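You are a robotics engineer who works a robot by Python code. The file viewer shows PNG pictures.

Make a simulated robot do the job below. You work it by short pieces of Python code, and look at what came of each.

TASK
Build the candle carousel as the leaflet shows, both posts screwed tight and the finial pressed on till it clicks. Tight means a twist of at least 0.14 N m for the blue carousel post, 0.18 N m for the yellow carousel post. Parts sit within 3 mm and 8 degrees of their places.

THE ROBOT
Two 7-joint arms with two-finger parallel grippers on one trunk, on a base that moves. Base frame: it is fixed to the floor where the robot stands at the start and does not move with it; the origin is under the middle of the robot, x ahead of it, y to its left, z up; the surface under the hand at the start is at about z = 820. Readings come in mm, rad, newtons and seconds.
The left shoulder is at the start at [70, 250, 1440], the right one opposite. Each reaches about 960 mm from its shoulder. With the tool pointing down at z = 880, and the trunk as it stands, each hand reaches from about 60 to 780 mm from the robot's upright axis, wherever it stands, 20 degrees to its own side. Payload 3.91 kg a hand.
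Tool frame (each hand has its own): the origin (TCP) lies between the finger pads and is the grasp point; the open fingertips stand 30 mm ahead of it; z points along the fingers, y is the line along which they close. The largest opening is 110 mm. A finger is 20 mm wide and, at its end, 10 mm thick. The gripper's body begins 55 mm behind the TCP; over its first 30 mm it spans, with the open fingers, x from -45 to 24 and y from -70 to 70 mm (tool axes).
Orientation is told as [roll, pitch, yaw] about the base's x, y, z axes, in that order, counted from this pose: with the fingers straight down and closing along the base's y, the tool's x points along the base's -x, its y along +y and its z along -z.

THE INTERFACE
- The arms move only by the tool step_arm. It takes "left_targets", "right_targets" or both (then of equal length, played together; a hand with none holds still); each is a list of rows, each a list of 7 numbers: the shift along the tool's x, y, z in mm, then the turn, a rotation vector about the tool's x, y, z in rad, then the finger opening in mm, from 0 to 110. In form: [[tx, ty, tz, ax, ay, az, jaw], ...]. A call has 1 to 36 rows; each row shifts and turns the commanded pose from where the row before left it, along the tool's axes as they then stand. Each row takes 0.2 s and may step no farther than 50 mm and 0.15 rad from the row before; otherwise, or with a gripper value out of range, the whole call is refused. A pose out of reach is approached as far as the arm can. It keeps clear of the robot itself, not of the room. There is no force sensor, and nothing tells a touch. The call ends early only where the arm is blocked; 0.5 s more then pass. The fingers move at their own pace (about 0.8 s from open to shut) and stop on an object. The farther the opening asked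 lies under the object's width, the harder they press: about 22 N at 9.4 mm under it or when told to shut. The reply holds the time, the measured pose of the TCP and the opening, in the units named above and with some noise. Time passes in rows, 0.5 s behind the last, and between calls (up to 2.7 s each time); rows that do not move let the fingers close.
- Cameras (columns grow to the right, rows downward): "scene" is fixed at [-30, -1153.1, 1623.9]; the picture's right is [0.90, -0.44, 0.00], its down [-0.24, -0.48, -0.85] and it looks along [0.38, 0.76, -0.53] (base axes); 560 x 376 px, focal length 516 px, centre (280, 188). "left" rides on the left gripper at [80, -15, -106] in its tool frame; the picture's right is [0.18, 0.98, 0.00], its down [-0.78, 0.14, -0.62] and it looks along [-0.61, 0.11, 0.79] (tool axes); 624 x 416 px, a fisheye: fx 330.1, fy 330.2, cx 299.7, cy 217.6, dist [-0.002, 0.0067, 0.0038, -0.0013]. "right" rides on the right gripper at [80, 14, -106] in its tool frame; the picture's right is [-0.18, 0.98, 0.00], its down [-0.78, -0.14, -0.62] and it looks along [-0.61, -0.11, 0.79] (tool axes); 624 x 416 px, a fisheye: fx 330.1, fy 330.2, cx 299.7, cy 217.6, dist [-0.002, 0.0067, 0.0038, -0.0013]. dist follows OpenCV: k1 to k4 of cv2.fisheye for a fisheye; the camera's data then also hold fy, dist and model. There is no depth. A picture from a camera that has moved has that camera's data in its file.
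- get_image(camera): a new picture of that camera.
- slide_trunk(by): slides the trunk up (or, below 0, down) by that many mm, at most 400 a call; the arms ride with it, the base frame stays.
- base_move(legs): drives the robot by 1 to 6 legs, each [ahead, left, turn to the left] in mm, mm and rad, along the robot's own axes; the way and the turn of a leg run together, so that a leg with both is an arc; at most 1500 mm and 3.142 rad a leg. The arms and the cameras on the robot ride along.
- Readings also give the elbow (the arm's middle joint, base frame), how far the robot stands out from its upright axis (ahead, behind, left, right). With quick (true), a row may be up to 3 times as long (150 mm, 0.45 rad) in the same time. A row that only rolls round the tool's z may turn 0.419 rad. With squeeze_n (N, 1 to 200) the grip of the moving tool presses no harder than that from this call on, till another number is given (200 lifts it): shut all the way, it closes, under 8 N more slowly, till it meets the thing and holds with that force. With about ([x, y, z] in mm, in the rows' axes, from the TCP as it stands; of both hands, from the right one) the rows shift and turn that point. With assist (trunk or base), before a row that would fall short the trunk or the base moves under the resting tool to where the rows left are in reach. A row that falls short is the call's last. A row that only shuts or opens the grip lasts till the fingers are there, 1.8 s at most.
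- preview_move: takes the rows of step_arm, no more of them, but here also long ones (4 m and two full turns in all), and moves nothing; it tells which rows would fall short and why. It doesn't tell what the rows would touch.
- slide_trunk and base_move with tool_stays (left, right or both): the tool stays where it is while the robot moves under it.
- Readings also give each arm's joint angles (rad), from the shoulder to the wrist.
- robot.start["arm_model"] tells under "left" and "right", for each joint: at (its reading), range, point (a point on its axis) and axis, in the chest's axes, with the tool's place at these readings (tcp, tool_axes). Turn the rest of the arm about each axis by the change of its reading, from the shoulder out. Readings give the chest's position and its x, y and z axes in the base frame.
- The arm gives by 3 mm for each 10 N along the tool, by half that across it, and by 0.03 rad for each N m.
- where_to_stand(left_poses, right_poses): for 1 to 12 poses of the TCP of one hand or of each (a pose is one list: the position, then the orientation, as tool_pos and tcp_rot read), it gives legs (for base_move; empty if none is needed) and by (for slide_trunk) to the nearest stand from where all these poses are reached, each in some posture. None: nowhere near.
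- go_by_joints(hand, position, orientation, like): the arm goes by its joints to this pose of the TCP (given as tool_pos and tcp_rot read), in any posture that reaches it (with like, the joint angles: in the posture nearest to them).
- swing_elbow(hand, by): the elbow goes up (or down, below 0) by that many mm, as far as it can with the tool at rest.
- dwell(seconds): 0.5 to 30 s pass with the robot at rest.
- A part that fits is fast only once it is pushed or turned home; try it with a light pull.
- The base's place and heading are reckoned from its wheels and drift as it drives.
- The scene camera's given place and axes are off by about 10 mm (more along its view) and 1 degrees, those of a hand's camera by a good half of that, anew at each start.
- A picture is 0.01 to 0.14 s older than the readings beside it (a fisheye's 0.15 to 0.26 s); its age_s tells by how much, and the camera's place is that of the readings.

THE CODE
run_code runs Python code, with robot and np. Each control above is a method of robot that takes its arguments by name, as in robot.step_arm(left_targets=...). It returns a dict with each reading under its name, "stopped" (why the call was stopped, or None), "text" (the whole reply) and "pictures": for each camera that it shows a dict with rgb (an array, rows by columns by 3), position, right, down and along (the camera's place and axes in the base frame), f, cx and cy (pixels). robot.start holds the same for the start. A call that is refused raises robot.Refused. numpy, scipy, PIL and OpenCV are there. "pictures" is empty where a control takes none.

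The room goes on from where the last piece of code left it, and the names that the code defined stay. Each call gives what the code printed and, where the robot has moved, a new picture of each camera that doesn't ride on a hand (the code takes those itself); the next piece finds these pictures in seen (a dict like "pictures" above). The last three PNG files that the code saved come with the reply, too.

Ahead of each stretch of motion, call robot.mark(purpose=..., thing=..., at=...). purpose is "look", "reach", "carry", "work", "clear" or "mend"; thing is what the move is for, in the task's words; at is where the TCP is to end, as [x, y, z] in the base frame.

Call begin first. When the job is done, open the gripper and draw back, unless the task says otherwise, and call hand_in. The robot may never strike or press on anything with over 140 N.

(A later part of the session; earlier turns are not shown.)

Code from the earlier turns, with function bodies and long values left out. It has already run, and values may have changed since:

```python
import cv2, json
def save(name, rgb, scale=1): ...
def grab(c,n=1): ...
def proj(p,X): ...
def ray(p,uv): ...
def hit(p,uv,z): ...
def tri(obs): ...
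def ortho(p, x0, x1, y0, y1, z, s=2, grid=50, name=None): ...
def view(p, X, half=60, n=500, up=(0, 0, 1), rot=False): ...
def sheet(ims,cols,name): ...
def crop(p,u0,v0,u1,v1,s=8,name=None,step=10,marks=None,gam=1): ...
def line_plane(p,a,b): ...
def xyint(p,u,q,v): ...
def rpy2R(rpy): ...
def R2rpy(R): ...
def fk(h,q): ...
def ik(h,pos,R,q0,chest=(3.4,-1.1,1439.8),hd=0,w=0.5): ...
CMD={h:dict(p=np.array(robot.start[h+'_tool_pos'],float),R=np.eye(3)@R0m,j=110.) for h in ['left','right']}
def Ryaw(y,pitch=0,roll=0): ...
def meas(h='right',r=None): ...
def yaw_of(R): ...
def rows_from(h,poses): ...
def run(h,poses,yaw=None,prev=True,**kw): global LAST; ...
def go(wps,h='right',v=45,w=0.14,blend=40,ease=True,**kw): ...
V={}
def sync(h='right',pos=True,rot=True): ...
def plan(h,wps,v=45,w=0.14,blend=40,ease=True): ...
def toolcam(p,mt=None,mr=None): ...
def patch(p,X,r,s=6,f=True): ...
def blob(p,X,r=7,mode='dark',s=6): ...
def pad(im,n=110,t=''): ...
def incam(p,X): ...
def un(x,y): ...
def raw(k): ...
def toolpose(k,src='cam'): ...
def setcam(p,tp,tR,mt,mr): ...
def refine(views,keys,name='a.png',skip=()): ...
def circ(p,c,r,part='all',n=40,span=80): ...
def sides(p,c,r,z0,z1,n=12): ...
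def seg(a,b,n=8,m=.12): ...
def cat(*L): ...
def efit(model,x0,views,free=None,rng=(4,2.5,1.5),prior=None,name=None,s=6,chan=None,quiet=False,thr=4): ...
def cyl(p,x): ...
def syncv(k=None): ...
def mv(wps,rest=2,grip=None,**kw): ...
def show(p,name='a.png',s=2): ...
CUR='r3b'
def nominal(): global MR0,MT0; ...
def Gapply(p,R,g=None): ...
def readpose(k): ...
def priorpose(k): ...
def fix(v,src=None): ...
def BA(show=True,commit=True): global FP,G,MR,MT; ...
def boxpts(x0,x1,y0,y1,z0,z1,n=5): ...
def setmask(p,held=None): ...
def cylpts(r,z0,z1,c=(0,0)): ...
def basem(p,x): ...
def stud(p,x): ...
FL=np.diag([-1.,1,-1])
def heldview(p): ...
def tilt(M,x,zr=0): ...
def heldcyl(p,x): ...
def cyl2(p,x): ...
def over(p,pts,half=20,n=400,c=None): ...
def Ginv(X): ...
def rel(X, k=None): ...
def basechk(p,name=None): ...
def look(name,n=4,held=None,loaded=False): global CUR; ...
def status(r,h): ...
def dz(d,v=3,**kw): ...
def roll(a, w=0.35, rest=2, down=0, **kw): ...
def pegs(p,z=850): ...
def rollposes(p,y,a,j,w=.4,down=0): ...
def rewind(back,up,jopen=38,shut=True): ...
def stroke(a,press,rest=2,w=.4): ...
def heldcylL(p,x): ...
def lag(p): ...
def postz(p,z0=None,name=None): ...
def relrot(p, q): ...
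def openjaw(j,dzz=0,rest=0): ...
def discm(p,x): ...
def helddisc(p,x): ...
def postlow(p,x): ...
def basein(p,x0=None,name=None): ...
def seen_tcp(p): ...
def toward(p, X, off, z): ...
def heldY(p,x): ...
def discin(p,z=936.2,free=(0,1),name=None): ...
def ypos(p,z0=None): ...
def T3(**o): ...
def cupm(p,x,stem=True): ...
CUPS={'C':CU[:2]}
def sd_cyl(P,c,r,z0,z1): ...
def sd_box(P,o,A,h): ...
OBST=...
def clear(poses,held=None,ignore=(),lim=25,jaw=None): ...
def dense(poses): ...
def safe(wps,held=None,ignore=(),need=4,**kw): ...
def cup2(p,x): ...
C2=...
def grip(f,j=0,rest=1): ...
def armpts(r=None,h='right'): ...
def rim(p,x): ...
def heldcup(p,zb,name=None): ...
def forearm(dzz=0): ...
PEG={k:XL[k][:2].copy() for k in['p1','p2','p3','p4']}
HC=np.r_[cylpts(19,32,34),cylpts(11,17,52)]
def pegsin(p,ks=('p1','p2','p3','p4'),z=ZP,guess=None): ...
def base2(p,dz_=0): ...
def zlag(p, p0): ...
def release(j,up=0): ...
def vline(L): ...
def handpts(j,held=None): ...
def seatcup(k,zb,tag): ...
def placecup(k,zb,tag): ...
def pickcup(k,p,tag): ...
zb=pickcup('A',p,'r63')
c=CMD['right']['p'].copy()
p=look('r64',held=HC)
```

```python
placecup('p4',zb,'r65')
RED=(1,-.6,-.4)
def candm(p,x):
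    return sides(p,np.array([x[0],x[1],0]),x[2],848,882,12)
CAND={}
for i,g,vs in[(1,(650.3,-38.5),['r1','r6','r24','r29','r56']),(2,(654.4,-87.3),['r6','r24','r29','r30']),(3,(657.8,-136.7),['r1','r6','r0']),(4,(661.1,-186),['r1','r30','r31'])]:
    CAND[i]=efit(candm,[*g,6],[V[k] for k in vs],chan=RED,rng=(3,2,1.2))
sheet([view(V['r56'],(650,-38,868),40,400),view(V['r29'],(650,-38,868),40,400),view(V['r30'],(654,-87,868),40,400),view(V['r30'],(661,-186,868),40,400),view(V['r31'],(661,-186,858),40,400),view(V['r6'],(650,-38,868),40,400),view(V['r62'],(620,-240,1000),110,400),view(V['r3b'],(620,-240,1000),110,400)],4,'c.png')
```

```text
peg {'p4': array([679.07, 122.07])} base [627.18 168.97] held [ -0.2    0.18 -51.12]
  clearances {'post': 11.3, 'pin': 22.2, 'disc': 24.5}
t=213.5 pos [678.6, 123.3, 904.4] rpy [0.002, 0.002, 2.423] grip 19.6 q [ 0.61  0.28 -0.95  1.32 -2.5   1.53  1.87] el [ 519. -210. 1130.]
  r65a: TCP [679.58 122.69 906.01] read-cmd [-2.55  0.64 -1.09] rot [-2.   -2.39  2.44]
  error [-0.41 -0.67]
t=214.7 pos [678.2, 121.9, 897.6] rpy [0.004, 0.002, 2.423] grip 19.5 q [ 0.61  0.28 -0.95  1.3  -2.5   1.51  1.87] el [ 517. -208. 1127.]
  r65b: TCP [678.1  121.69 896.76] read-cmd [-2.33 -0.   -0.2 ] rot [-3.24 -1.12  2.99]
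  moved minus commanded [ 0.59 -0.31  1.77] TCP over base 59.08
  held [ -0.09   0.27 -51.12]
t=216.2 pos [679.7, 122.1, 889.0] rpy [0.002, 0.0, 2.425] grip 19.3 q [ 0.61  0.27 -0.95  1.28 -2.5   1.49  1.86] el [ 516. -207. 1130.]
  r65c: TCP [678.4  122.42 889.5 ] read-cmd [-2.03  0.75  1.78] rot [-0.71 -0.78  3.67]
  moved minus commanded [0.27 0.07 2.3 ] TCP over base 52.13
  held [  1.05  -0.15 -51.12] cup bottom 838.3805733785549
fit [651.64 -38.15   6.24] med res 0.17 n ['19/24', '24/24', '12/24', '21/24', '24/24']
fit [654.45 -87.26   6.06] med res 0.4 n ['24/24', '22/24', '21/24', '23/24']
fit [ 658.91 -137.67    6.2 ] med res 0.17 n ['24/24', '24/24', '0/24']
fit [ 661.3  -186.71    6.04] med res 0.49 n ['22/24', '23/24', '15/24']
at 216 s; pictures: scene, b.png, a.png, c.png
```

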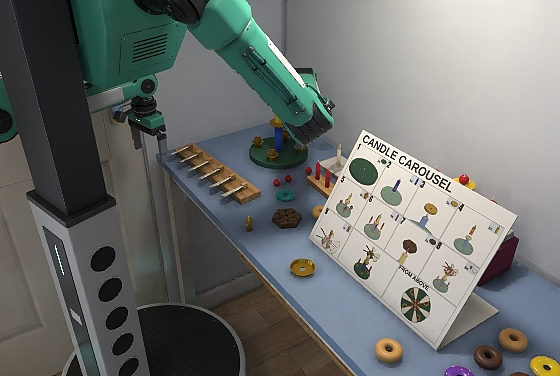

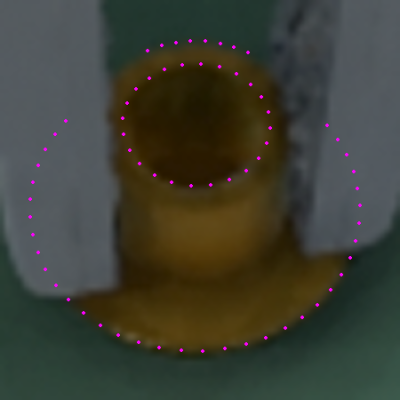

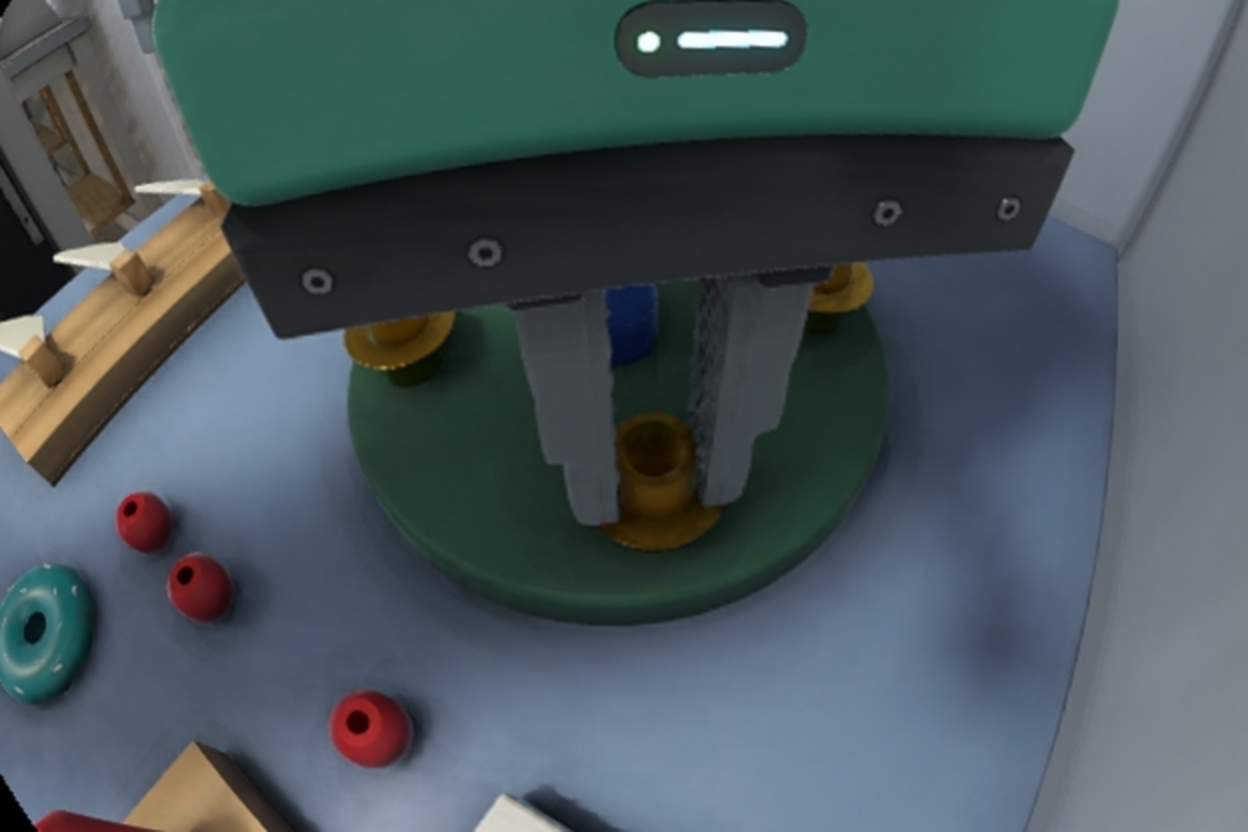

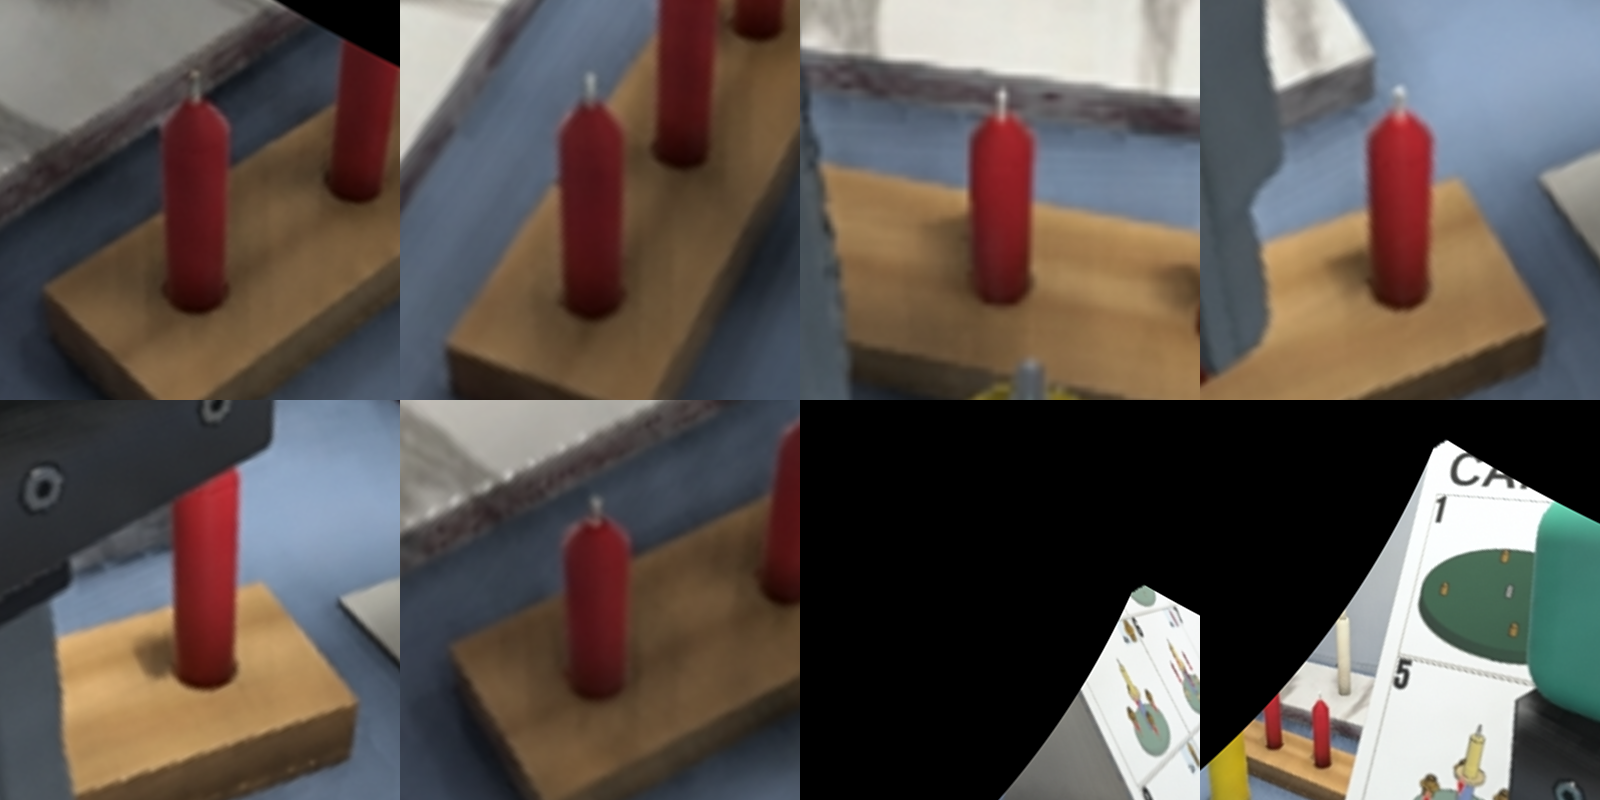

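```python
def plan(h,wps,v=45,w=0.14,blend=40,ease=True):
    # waypoints: (pos, yaw, jaw[, pitch]); None keeps the value
    c=CMD[h];K=[np.r_[c['p'],c.get('yaw',0.),c['j'],c.get('pitch',0.)]]
    for wp in wps:
        p,y,j=wp[:3];pt=wp[3] if len(wp)>3 else None
        K.append(np.r_[p if p is not None else K[-1][:3],K[-1][3] if y is None else y,K[-1][4] if j is None else j,K[-1][5] if pt is None else pt])
    K=np.array(K,float);L=lambda a,b:max(np.linalg.norm(b[:3]-a[:3])/v,np.hypot(b[3]-a[3],b[5]-a[5])/w,1e-6);D=[K[0]]
    for i in range(1,len(K)-1):
        la=np.linalg.norm(K[i,:3]-K[i-1,:3]);lb=np.linalg.norm(K[i+1,:3]-K[i,:3])
        a=K[i]+(K[i-1]-K[i])*min(.5,blend/max(la,1e-6));b=K[i]+(K[i+1]-K[i])*min(.5,blend/max(lb,1e-6))
        for t in np.linspace(0,1,15): D.append((1-t)**2*a+2*t*(1-t)*K[i]+t*t*b)
    D.append(K[-1]);D=np.array(D);s=np.r_[0,np.cumsum([L(D[i],D[i+1]) for i in range(len(D)-1)])];S=s[-1]
    n=max(1,int(np.ceil(S-1e-6)));wt=np.ones(n)
    while ease:
        wt=np.minimum(1,np.minimum((np.arange(n)+1)/2.,(n-np.arange(n))/3.))
        if wt.sum()>=S: break
        n+=1
    ss=np.cumsum(wt)/wt.sum()*S;Q=np.stack([np.interp(ss,s,D[:,k]) for k in range(6)],1);Q[-1]=K[-1]
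    return [(q[:3],Ryaw(q[3],q[5]),q[4]) for q in Q],K[-1][3]
_run0=run
def run(h,poses,yaw=None,**kw):
    try: return _run0(h,poses,yaw,**kw)
    finally: CMD[h]['pitch']=float(R2rpy(CMD[h]['R'])[1])
CMD['right']['pitch']=0.
OBST['cupp4']=lambda P:sd_cyl(P,PEG['p4'],19,839,875)
robot.mark(purpose='clear',thing='candle cup',at=[*PEG['p4'],940])
release(32,up=2)
robot.mark(purpose='reach',thing='red candle',at=[*CAND[1][:2],884])
c=CMD['right']['p'].copy()
r=safe([(c+[2,-2,60],-3.84,30),(Ginv((655,-20,955)),-3.1,28),(Ginv((*CAND[1][:2],940)),-3.05,28)],blend=30,ignore=['cupp4'])
forearm(-56)
p=look('r66');show(p)
```

```text
t=217.3 pos [681.8, 121.8, 888.3] rpy [0.002, 0.001, 2.426] grip 32.2 q [ 0.61  0.28 -0.95  1.28 -2.5   1.49  1.86] el [ 512. -209. 1127.]
  clearances {'post': 12.6, 'pin': 23.6, 'disc': 14.4, 'red1': 12.7, 'red2': 21.7}
t=220.3 pos [654.1, -38.2, 939.4] rpy [0.003, -0.006, -3.051] grip 28.0 q [ 0.55  0.73 -1.03  1.74 -2.3   1.47  1.16] el [ 521. -382. 1182.]
  forearm clearance {'leaflet': 36}
  r66: TCP [652.62 -37.96 939.71] read-cmd [ 1.96  0.38 -0.59] rot [-1.46  3.86  0.13]
at 220 s; pictures: scene, a.png
```

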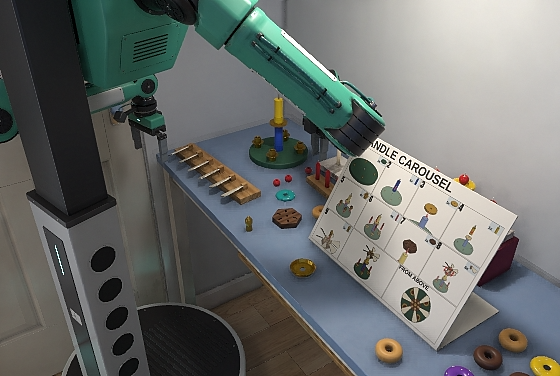

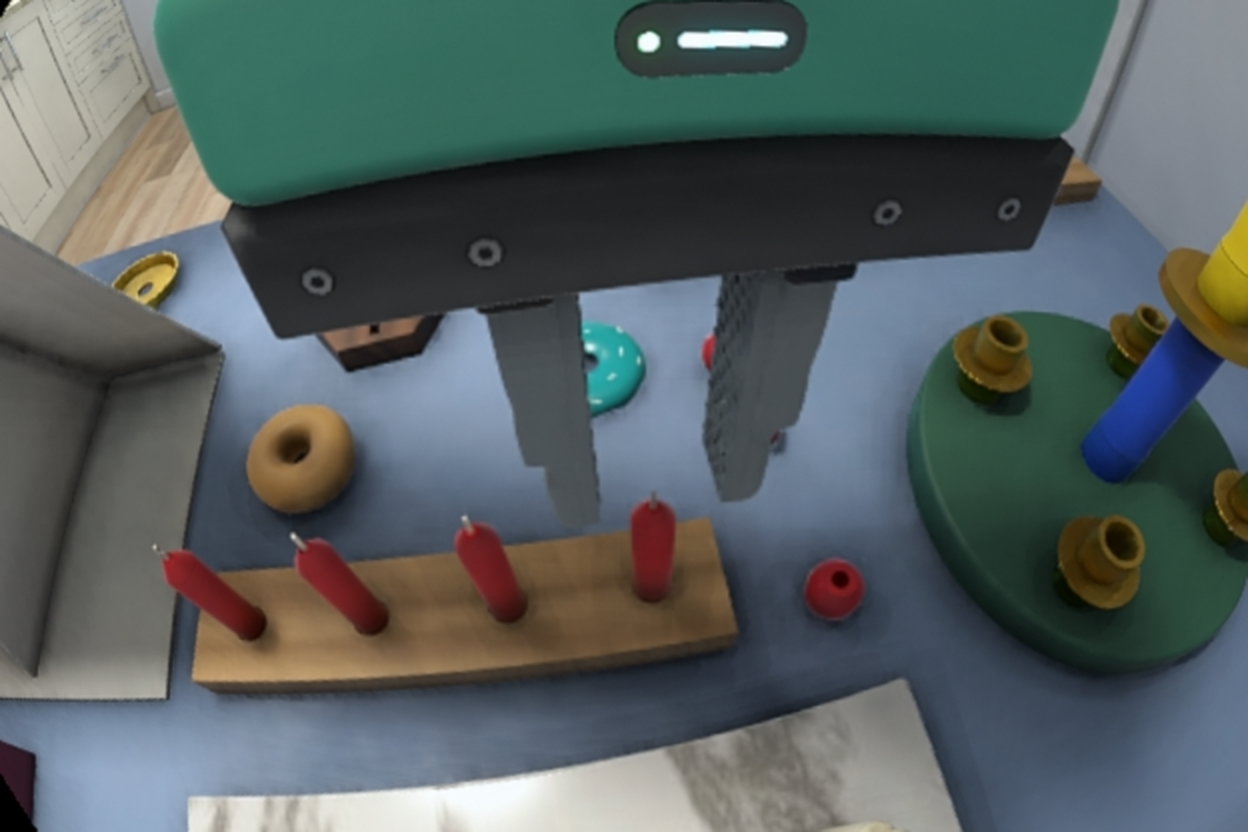

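```python
print('tip2',*T3(r66=(465,519),r6=(1117,629),r24=(1217,541),r30=(633,368)))
print('tip3',*T3(r66=(293,536),r6=(1202,672),r1=(978,457)))
print('tip4',*T3(r66=(155,547),r1=(1053,459),r30=(906,411)))
print('tip1',*T3(r66=(654,494),r6=(1017,584),r24=(1148,545),r56=(1192,586)))
def cand2(p,x):
    cx,cy,z0,r,zs,zt=x[:6];c=np.array([cx,cy,z0])
    return cat(sides(p,c,r,z0+zs-36,z0+zs-3,12),circ(p,c+[0,0,zt],1.8,'far',n=12,span=60))
CA=efit(cand2,[*CAND[1][:2],819.3,6.3,65,74],[V[k] for k in['r66','r56','r29','r6']],free=[0,1,3,5],chan=RED,rng=(3,2,1.2),name='b.png')
x=efit(cand2,CA,[p],free=[0,1],chan=RED,rng=(3,2,1.2))
r=safe([(rel((x[0],x[1],884)),None,22)],v=25,rest=1,ignore=['red1'])
p=look('r67');show(p);x=efit(cand2,x,[p],free=[0,1],chan=RED,rng=(4,2,1.2),name='c.png');print(FL@p['Rt'].T@(np.r_[x[:2],870]-p['P']));forearm()
```

```text
tip2 [654.2  -87.39 899.38] [[-0.9, -0.6], [0.1, -0.7], [-0.6, 1.0], [0.4, -0.7]]
tip3 [ 656.54 -138.08  897.39] [[-2.4, -0.8], [-0.0, -1.8], [-0.7, 1.4]]
tip4 [ 660.91 -186.46  899.77] [[-2.4, -0.2], [-0.8, 0.5], [-0.7, 0.1]]
tip1 [650.4  -38.02 900.2 ] [[0.7, 0.5], [-0.6, 0.2], [0.5, -0.5], [0.3, 0.7]]
fit [651.71 -38.12 819.3    6.23  65.    72.38] med res 0.15 n ['26/30', '29/30', '27/30', '28/30']
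fit [652.04 -38.11 819.3    6.23  65.    72.38] med res 0.15 n ['26/30']
  clearances {'red2': 14.0}
t=221.8 pos [650.9, -37.9, 882.7] rpy [0.001, -0.004, -3.051] grip 22.4 q [ 0.51  0.68 -1.06  1.62 -2.35  1.36  1.12] el [ 509. -364. 1166.]
  r67: TCP [650.76 -38.15 883.58] read-cmd [-0.47  0.44 -1.42] rot [-0.03  1.81 -0.52]
fit [649.32 -39.12 819.3    6.23  65.    72.38] med res 0.21 n ['29/30']
[  1.49   0.82 -13.59]
  forearm clearance {'leaflet': 46}
at 222 s; pictures: scene, b.png, a.png, c.png
```

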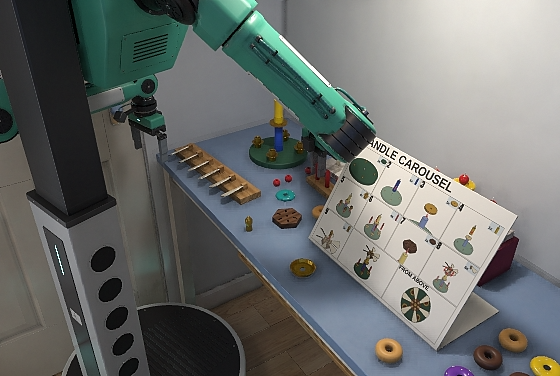

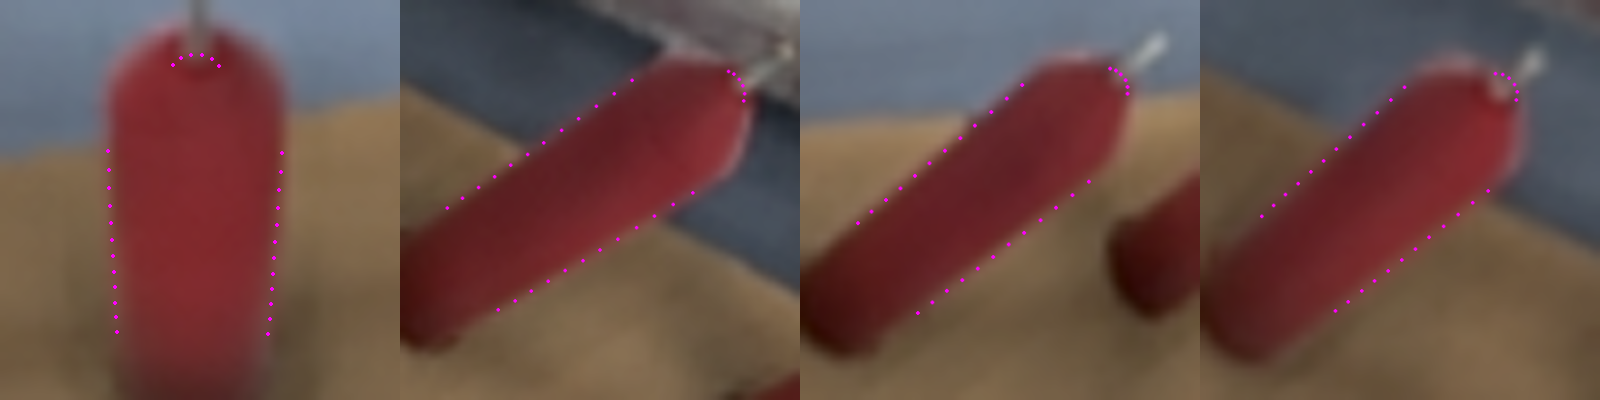

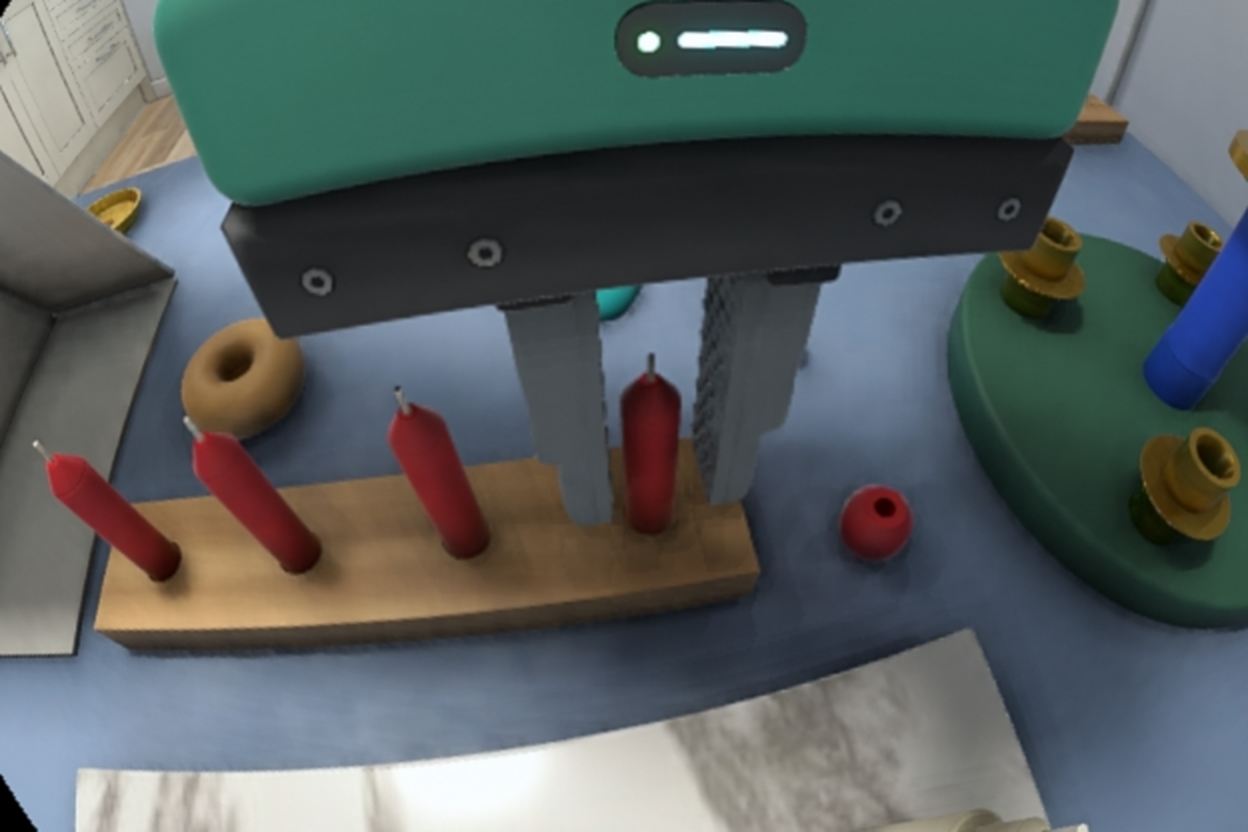

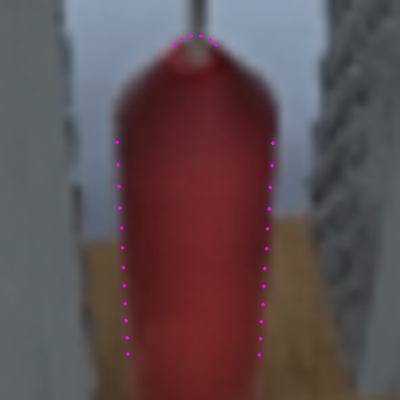

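```python
r=mv([(CMD['right']['p']+p['Rt']@FL@[0,.8,0],None,None)],rest=0,ease=False)
r=grip(6)
p=look('r68',n=2);zg=(p['P'][2]+V['r67']['P'][2])/2
if not 9<r['right_grip_width']<13.5: raise RuntimeError('grip')
HK=cylpts(6.5,-16,64)
robot.mark(purpose='carry',thing='red candle',at=[*PEG['p4'],920])
c=CMD['right']['p'].copy()
r=safe([(c+[0,0,80],-3.05,None),(Ginv((680,95,968)),-3.82,None),(Ginv((*PEG['p4'],962)),-3.86,None)],held=HK,ignore=['red1'],blend=40)
OBST.pop('red1')
p=look('r69',held=HK);show(p)
def heldk(p,x):
    c=np.array(x[:3]);return tilt(cat(circ(p,c,x[3],'near',n=30,span=75),sides(p,c,x[3],x[2]+2,-38,8)),x[4:6],x[2])
def wick(p,zt,name=None):
    q=heldview(p);return q,proj(q,[0,0,zt])
q=heldview(p);uv=proj(q,np.array([[0,0,900-zg],[-6.2,0,819.3-zg],[-6.2,0,825-zg]]));print(zg,uv)
save('b.png',crop(p,265,95,325,255,6,marks=uv,gam=.7))
```

```text
t=222.3 pos [651.2, -38.3, 883.9] rpy [0.001, -0.004, -3.051] grip 22.4 q [ 0.51  0.69 -1.06  1.62 -2.35  1.36  1.12] el [ 512. -367. 1164.]
t=223.7 pos [650.2, -37.1, 884.0] rpy [0.005, -0.001, -3.053] grip 12.7 q [ 0.51  0.69 -1.06  1.63 -2.35  1.36  1.13] el [ 512. -367. 1164.]
  r68: TCP [650.53 -38.3  883.95] read-cmd [-1.08  1.73 -0.7 ] rot [-2.54 -0.05 -0.35]
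  clearances {'post': 12.2, 'pin': 22.2, 'red2': 19.0, 'cupp4': 23.0}
t=226.1 pos [677.1, 124.7, 962.4] rpy [0.002, 0.005, 2.419] grip 12.7 q [ 0.66  0.32 -0.93  1.45 -2.45  1.65  1.93] el [ 534. -217. 1143.]
  r69: TCP [677.72 123.01 962.32] read-cmd [-2.09  2.15  0.63] rot [-3.96 -2.91 -0.95]
883.7660216272943 [[295.3  237.42]
 [295.04 135.12]
 [294.89 139.26]]
at 226 s; pictures: scene, a.png, b.png
```

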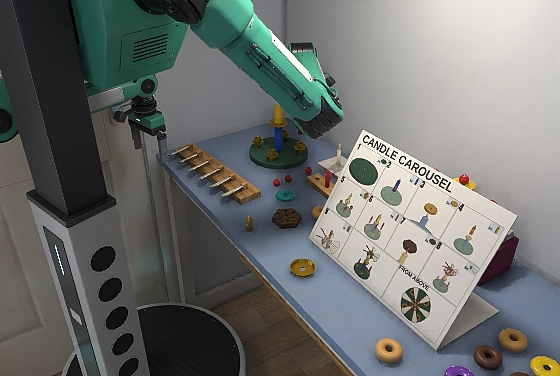

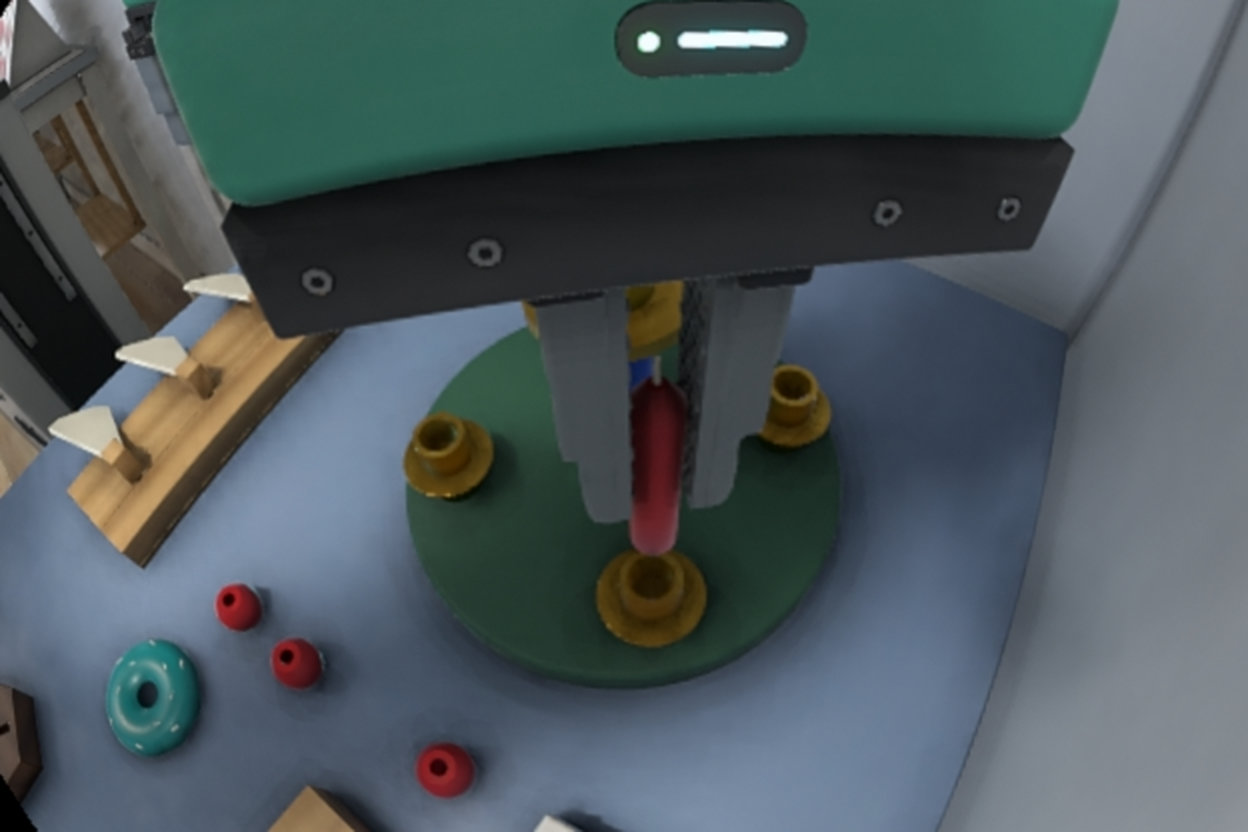

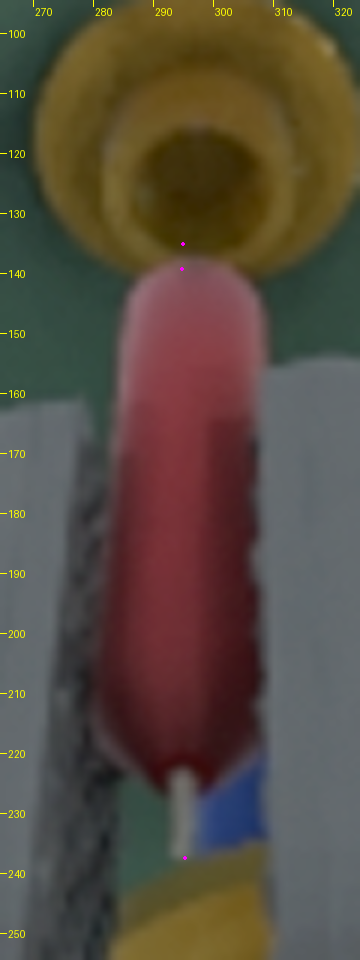

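```python
def cupin(p,k,g=None,name=None):
    return efit(cup2,[*(PEG[k] if g is None else g),839.6,*C2[3:]],[p],free=[0,1],rng=(5,2.5,1.2),quiet=True,name=name)[:2]
def footin(p,zb,x0=0,name=None):
    return efit(heldk,[x0,0,zb,6.4,0,0],[heldview(p)],free=[0,1],rng=(3,2,1.2),chan=(1,-1,0),quiet=True,name=name)[:3]
def placecand(k,zb,tag,OFF=None,held=None):
    held=HK if held is None else held
    p=V[CUR];OFF=footin(p,zb) if OFF is None else OFF;ch=cupin(p,k);bh=base2(p);i1=efit.ims[0];print('  foot',OFF,'cup',ch,'base',bh)
    fz=(p['Rt']@FL@OFF)[2]
    safe([(toward(p,ch,OFF,878-fz),None,None)],held=held,v=15,ignore=['cup'+k])
    p=look(tag+'a',held=held);cl=cupin(p,k,ch,name='c.png');bl=base2(p);tp=(cl+ch+bl-bh)/2;print('  cup now',cl,'by base',ch+bl-bh,'error',tp-(p['P']+p['Rt']@FL@OFF)[:2])
    mv([(toward(p,tp,OFF,876.5-fz),None,None),(toward(p,tp,OFF,868-fz),None,None)],v=3,ease=False,blend=.5,rest=1)
    q=look(tag+'b',held=held,loaded=True);zlag(q,p);print('  foot z',q['P'][2]+fz);show(q)
    return q
zbk=-61.6
q=placecand('p4',zbk,'r70')
```

```text
foot [  0.84  -0.5  -61.6 ] cup [678.5  121.35] base [626.76 167.88]
  clearances {'post': 11.6, 'pin': 22.3}
t=227.5 pos [678.9, 119.0, 939.0] rpy [0.0, 0.003, 2.424] grip 12.7 q [ 0.64  0.32 -0.94  1.41 -2.47  1.59  1.91] el [ 527. -219. 1138.]
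  r70a: TCP [678.98 119.72 939.37] read-cmd [-1.51  0.24  0.16] rot [-1.46 -3.84  1.76]
  cup now [678.5  122.69] by base [678.38 122.23] error [-0.37  1.97]
t=228.9 pos [678.2, 123.1, 930.1] rpy [0.002, 0.003, 2.424] grip 12.7 q [ 0.64  0.3  -0.95  1.38 -2.47  1.57  1.91] el [ 526. -214. 1137.]
  r70b: TCP [677.77 123.   929.71] read-cmd [-1.59  1.44  0.19] rot [-1.99 -2.28  1.91]
  moved minus commanded [-0.05  1.11  0.57] TCP over base 91.9
  foot z 868.1070269473163
at 229 s; pictures: scene, c.png, a.png
```

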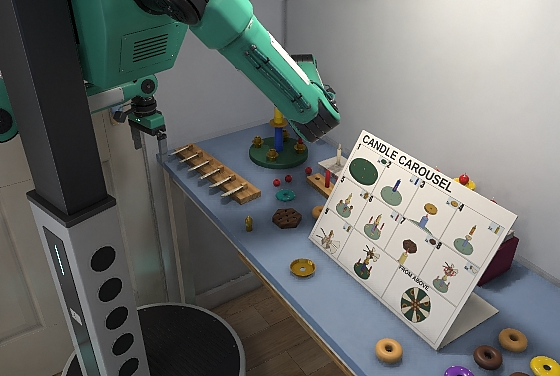

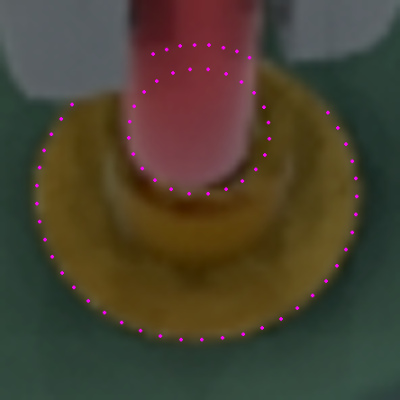

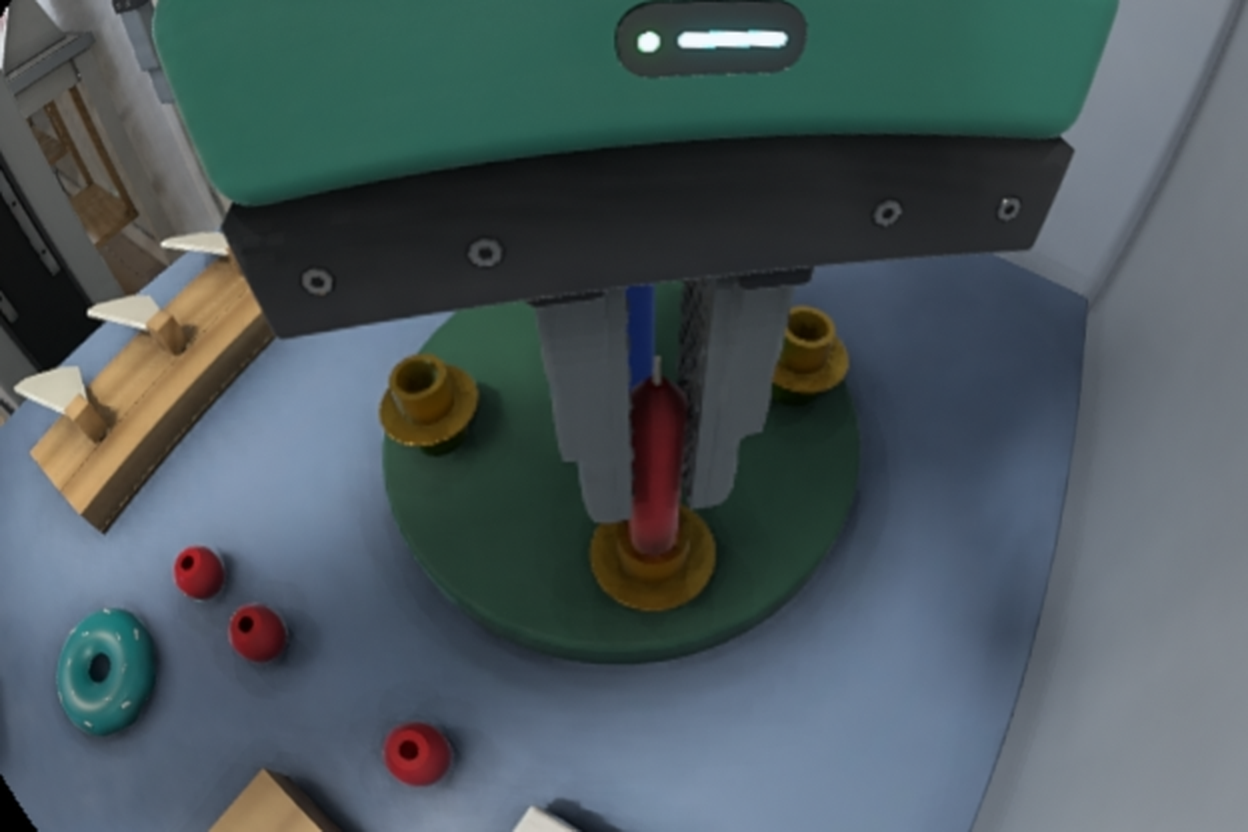

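```python
def tipshift(p,q):
    # vertical shift of the candle's tip in the picture (px); + = slid up in the fingers
    a=p['rgbf'][205:245,286:304,0]-p['rgbf'][205:245,286:304,1];b=q['rgbf'][200:260,286:304,0]-q['rgbf'][200:260,286:304,1]
    m=cv2.matchTemplate(b.astype(np.float32),a.astype(np.float32),cv2.TM_CCOEFF_NORMED)[:,0];return int(m.argmax())-5
def seatcand(k,fz,tag,floor=859.5):
    robot.mark(purpose='work',thing='red candle',at=[*PEG[k],floor-fz])
    p=V[CUR];dz(-(p['P'][2]+fz-floor)-2.5,v=3,rest=1)
    q=look(tag+'c',held=HK,loaded=True);zlag(q,p);s=tipshift(p,q);print('  slid px',s,'foot z',q['P'][2]+fz+s/1.45);show(q)
seatcand('p4',zbk,'r70')
```

```text
t=230.0 pos [677.8, 122.1, 919.3] rpy [0.002, 0.003, 2.424] grip 12.7 q [ 0.63  0.3  -0.96  1.36 -2.48  1.55  1.9 ] el [ 521. -217. 1135.]
  r70c: TCP [677.42 122.19 918.96] read-cmd [-1.93  0.65  0.55] rot [-1.77 -1.66  1.62]
  moved minus commanded [-0.32  0.03  1.18] TCP over base 81.97
  slid px 0 foot z 857.355965721178
at 230 s; pictures: scene, a.png
```

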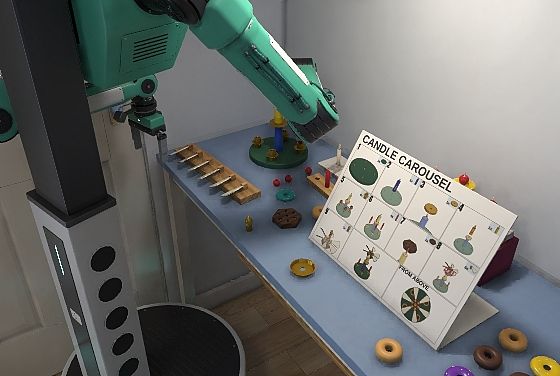

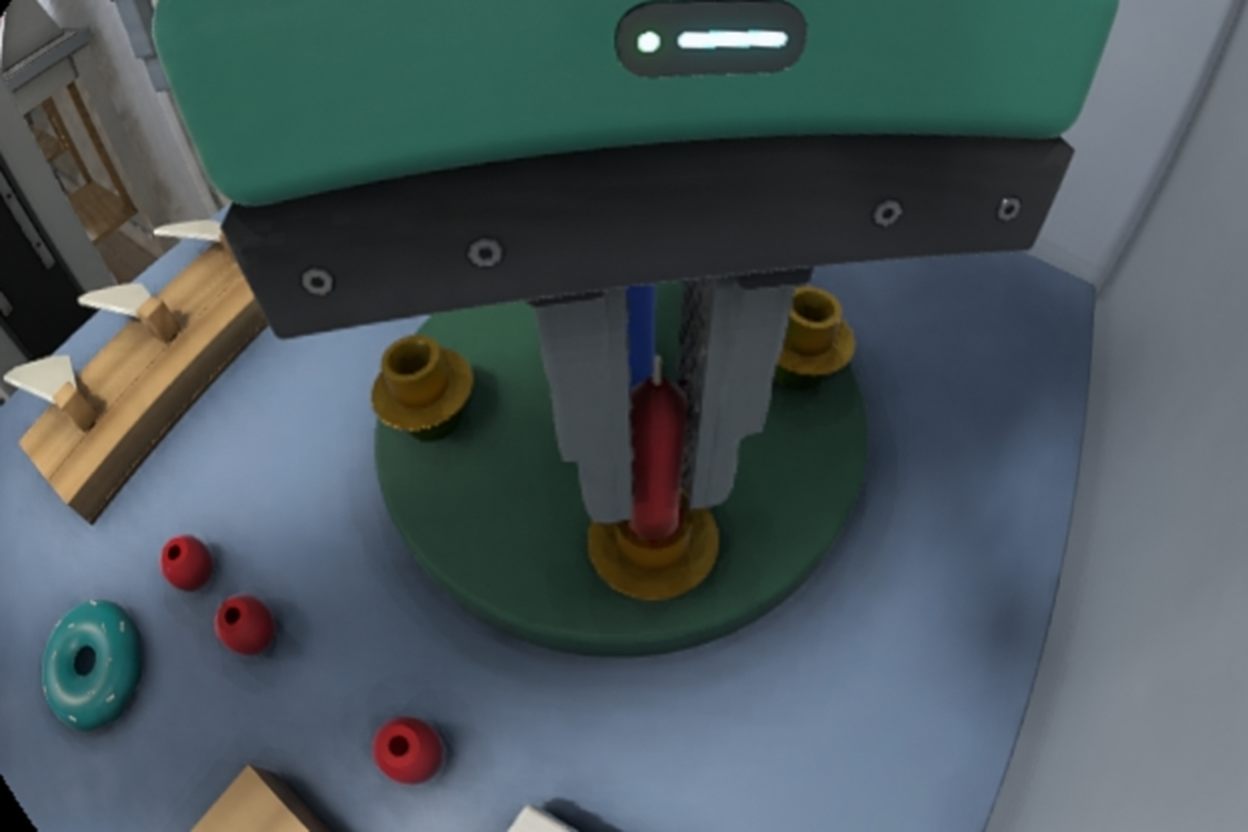

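```python
p=V[CUR];dz(-3,v=3,rest=1)
q=look('r70d',held=HK,loaded=True);zlag(q,p);s=tipshift(p,q);print('  slid px',s,'foot z',q['P'][2]+zbk+s/1.45)
```

```text
t=230.6 pos [677.5, 122.8, 918.2] rpy [0.002, 0.005, 2.424] grip 12.9 q [ 0.63  0.3  -0.96  1.35 -2.48  1.55  1.9 ] el [ 523. -215. 1134.]
  r70d: TCP [676.89 122.82 918.71] read-cmd [-2.46  1.28  3.3 ] rot [-3.57 -3.94  1.57]
  moved minus commanded [0.1  0.05 0.42] TCP over base 79.39
  slid px 0 foot z 857.1065132478187
at 231 s; pictures: scene
```

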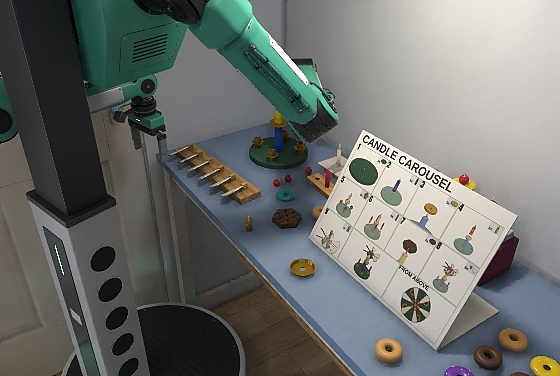

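```python
relrot(V['r70c'],V['r70d']);relrot(V['r70b'],V['r70c'])
sheet([np.rot90(crop(V[k],255,100,335,250,5,gam=.7,step=1000),2) for k in['r70b','r70c','r70d']],3,'a.png')
```

```text
turned -0.0 mrad, commanded 0.0; shift [ 0.05  0.06 -2.16] tilt [-1.3  -2.95] n 44 (4 on base) res 0.13
  turned -0.5 mrad, commanded 0.0; shift [-0.43  0.66 -9.71] tilt [-8.33 -3.15] n 56 (6 on base) res 0.18
at 231 s; pictures: a.png
```

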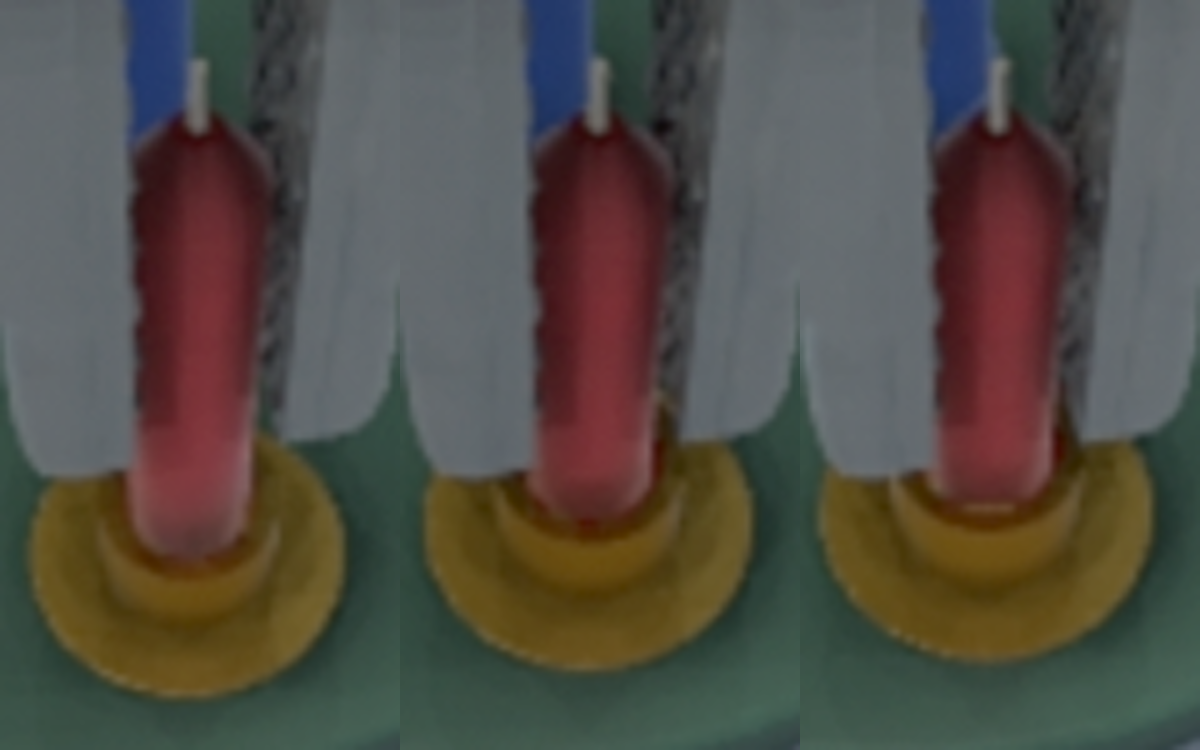

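```python
p=V[CUR];dz(-3.5,v=3,rest=1)
q=look('r70e',held=HK,loaded=True);zlag(q,p);relrot(p,q);s=tipshift(p,q);print('  slid px',s)
sheet([np.rot90(crop(V[k],255,100,335,250,5,gam=.7,step=1000),2) for k in['r70d','r70e']],2,'a.png')
```

```text
t=231.4 pos [677.6, 122.4, 915.5] rpy [0.0, 0.005, 2.424] grip 13.0 q [ 0.63  0.3  -0.96  1.35 -2.48  1.54  1.89] el [ 523. -215. 1134.]
  r70e: TCP [677.23 122.52 915.54] read-cmd [-2.11  0.99  3.63] rot [-1.97 -3.99  1.41]
  moved minus commanded [ 0.36 -0.05  1.28] TCP over base 77.17
  turned 0.4 mrad, commanded 0.0; shift [ 0.35  0.29 -2.02] tilt [-2.19 -1.41] n 52 (3 on base) res 0.09
  slid px 3
at 231 s; pictures: scene, a.png
```

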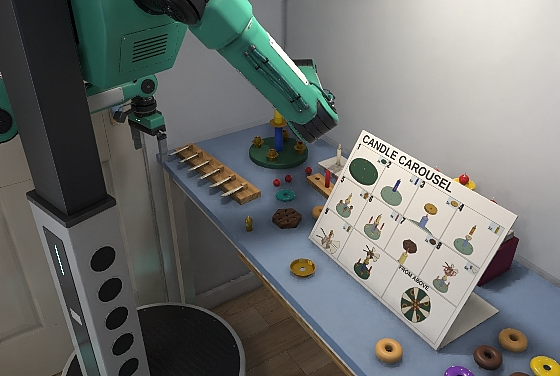

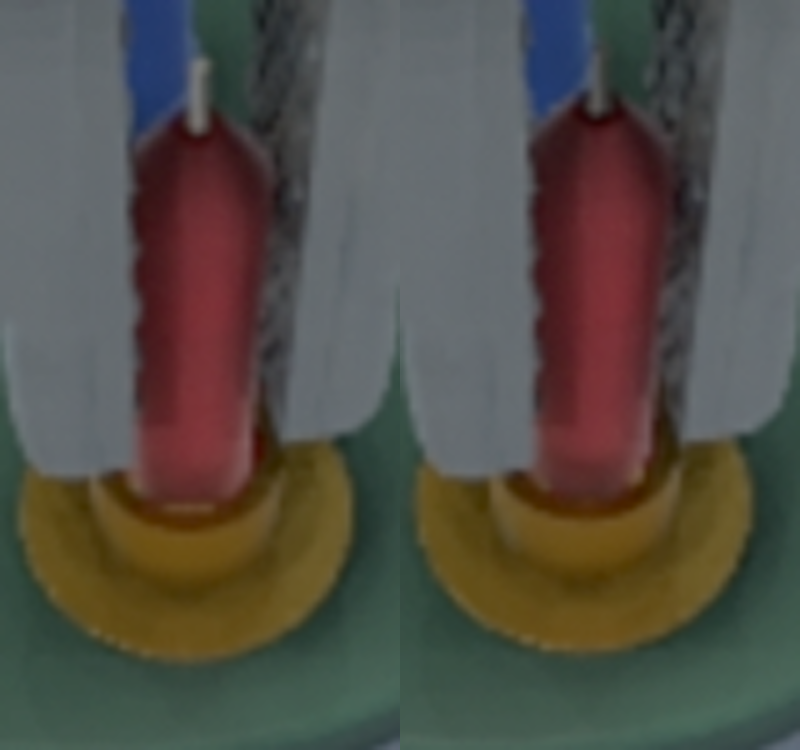

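```python
CAND[2]=np.array([654.3,-87.3]);CAND[3]=np.array([657.8,-137.3]);CAND[4]=np.array([661.1,-186.6])
robot.mark(purpose='clear',thing='red candle',at=[*PEG['p4'],975])
release(24,up=2.5)
robot.mark(purpose='reach',thing='red candle',at=[*CAND[2][:2],884])
c=CMD['right']['p'].copy()
r=safe([(c+[4,-4,62],-3.84,26),(Ginv((660,-40,965)),-2.7,28),(Ginv((*CAND[2][:2],940)),-2.4,28)],blend=30)
OBST['candp4']=lambda P:sd_cyl(P,PEG['p4'],7,860,934)
forearm();forearm(-56)
p=look('r71');show(p)
```

```text
t=232.0 pos [678.2, 121.7, 915.2] rpy [0.0, 0.003, 2.424] grip 23.7 q [ 0.63  0.3  -0.96  1.35 -2.48  1.54  1.9 ] el [ 521. -214. 1133.]
  clearances {'post': 12.5, 'pin': 23.4, 'red2': 12.8, 'red3': 21.9, 'cupp4': 16.7}
t=235.2 pos [653.3, -86.7, 940.4] rpy [0.001, 0.0, -2.401] grip 27.2 q [ 0.59  0.87 -1.13  1.8  -2.23  1.36  0.52] el [ 527. -425. 1222.]
  forearm clearance {'leaflet': 57}
  forearm clearance {'leaflet': 26}
  r71: TCP [653.35 -86.7  940.19] read-cmd [-1.89  1.19  0.39] rot [ 0.45 -1.22  1.23]
at 235 s; pictures: scene, a.png
```

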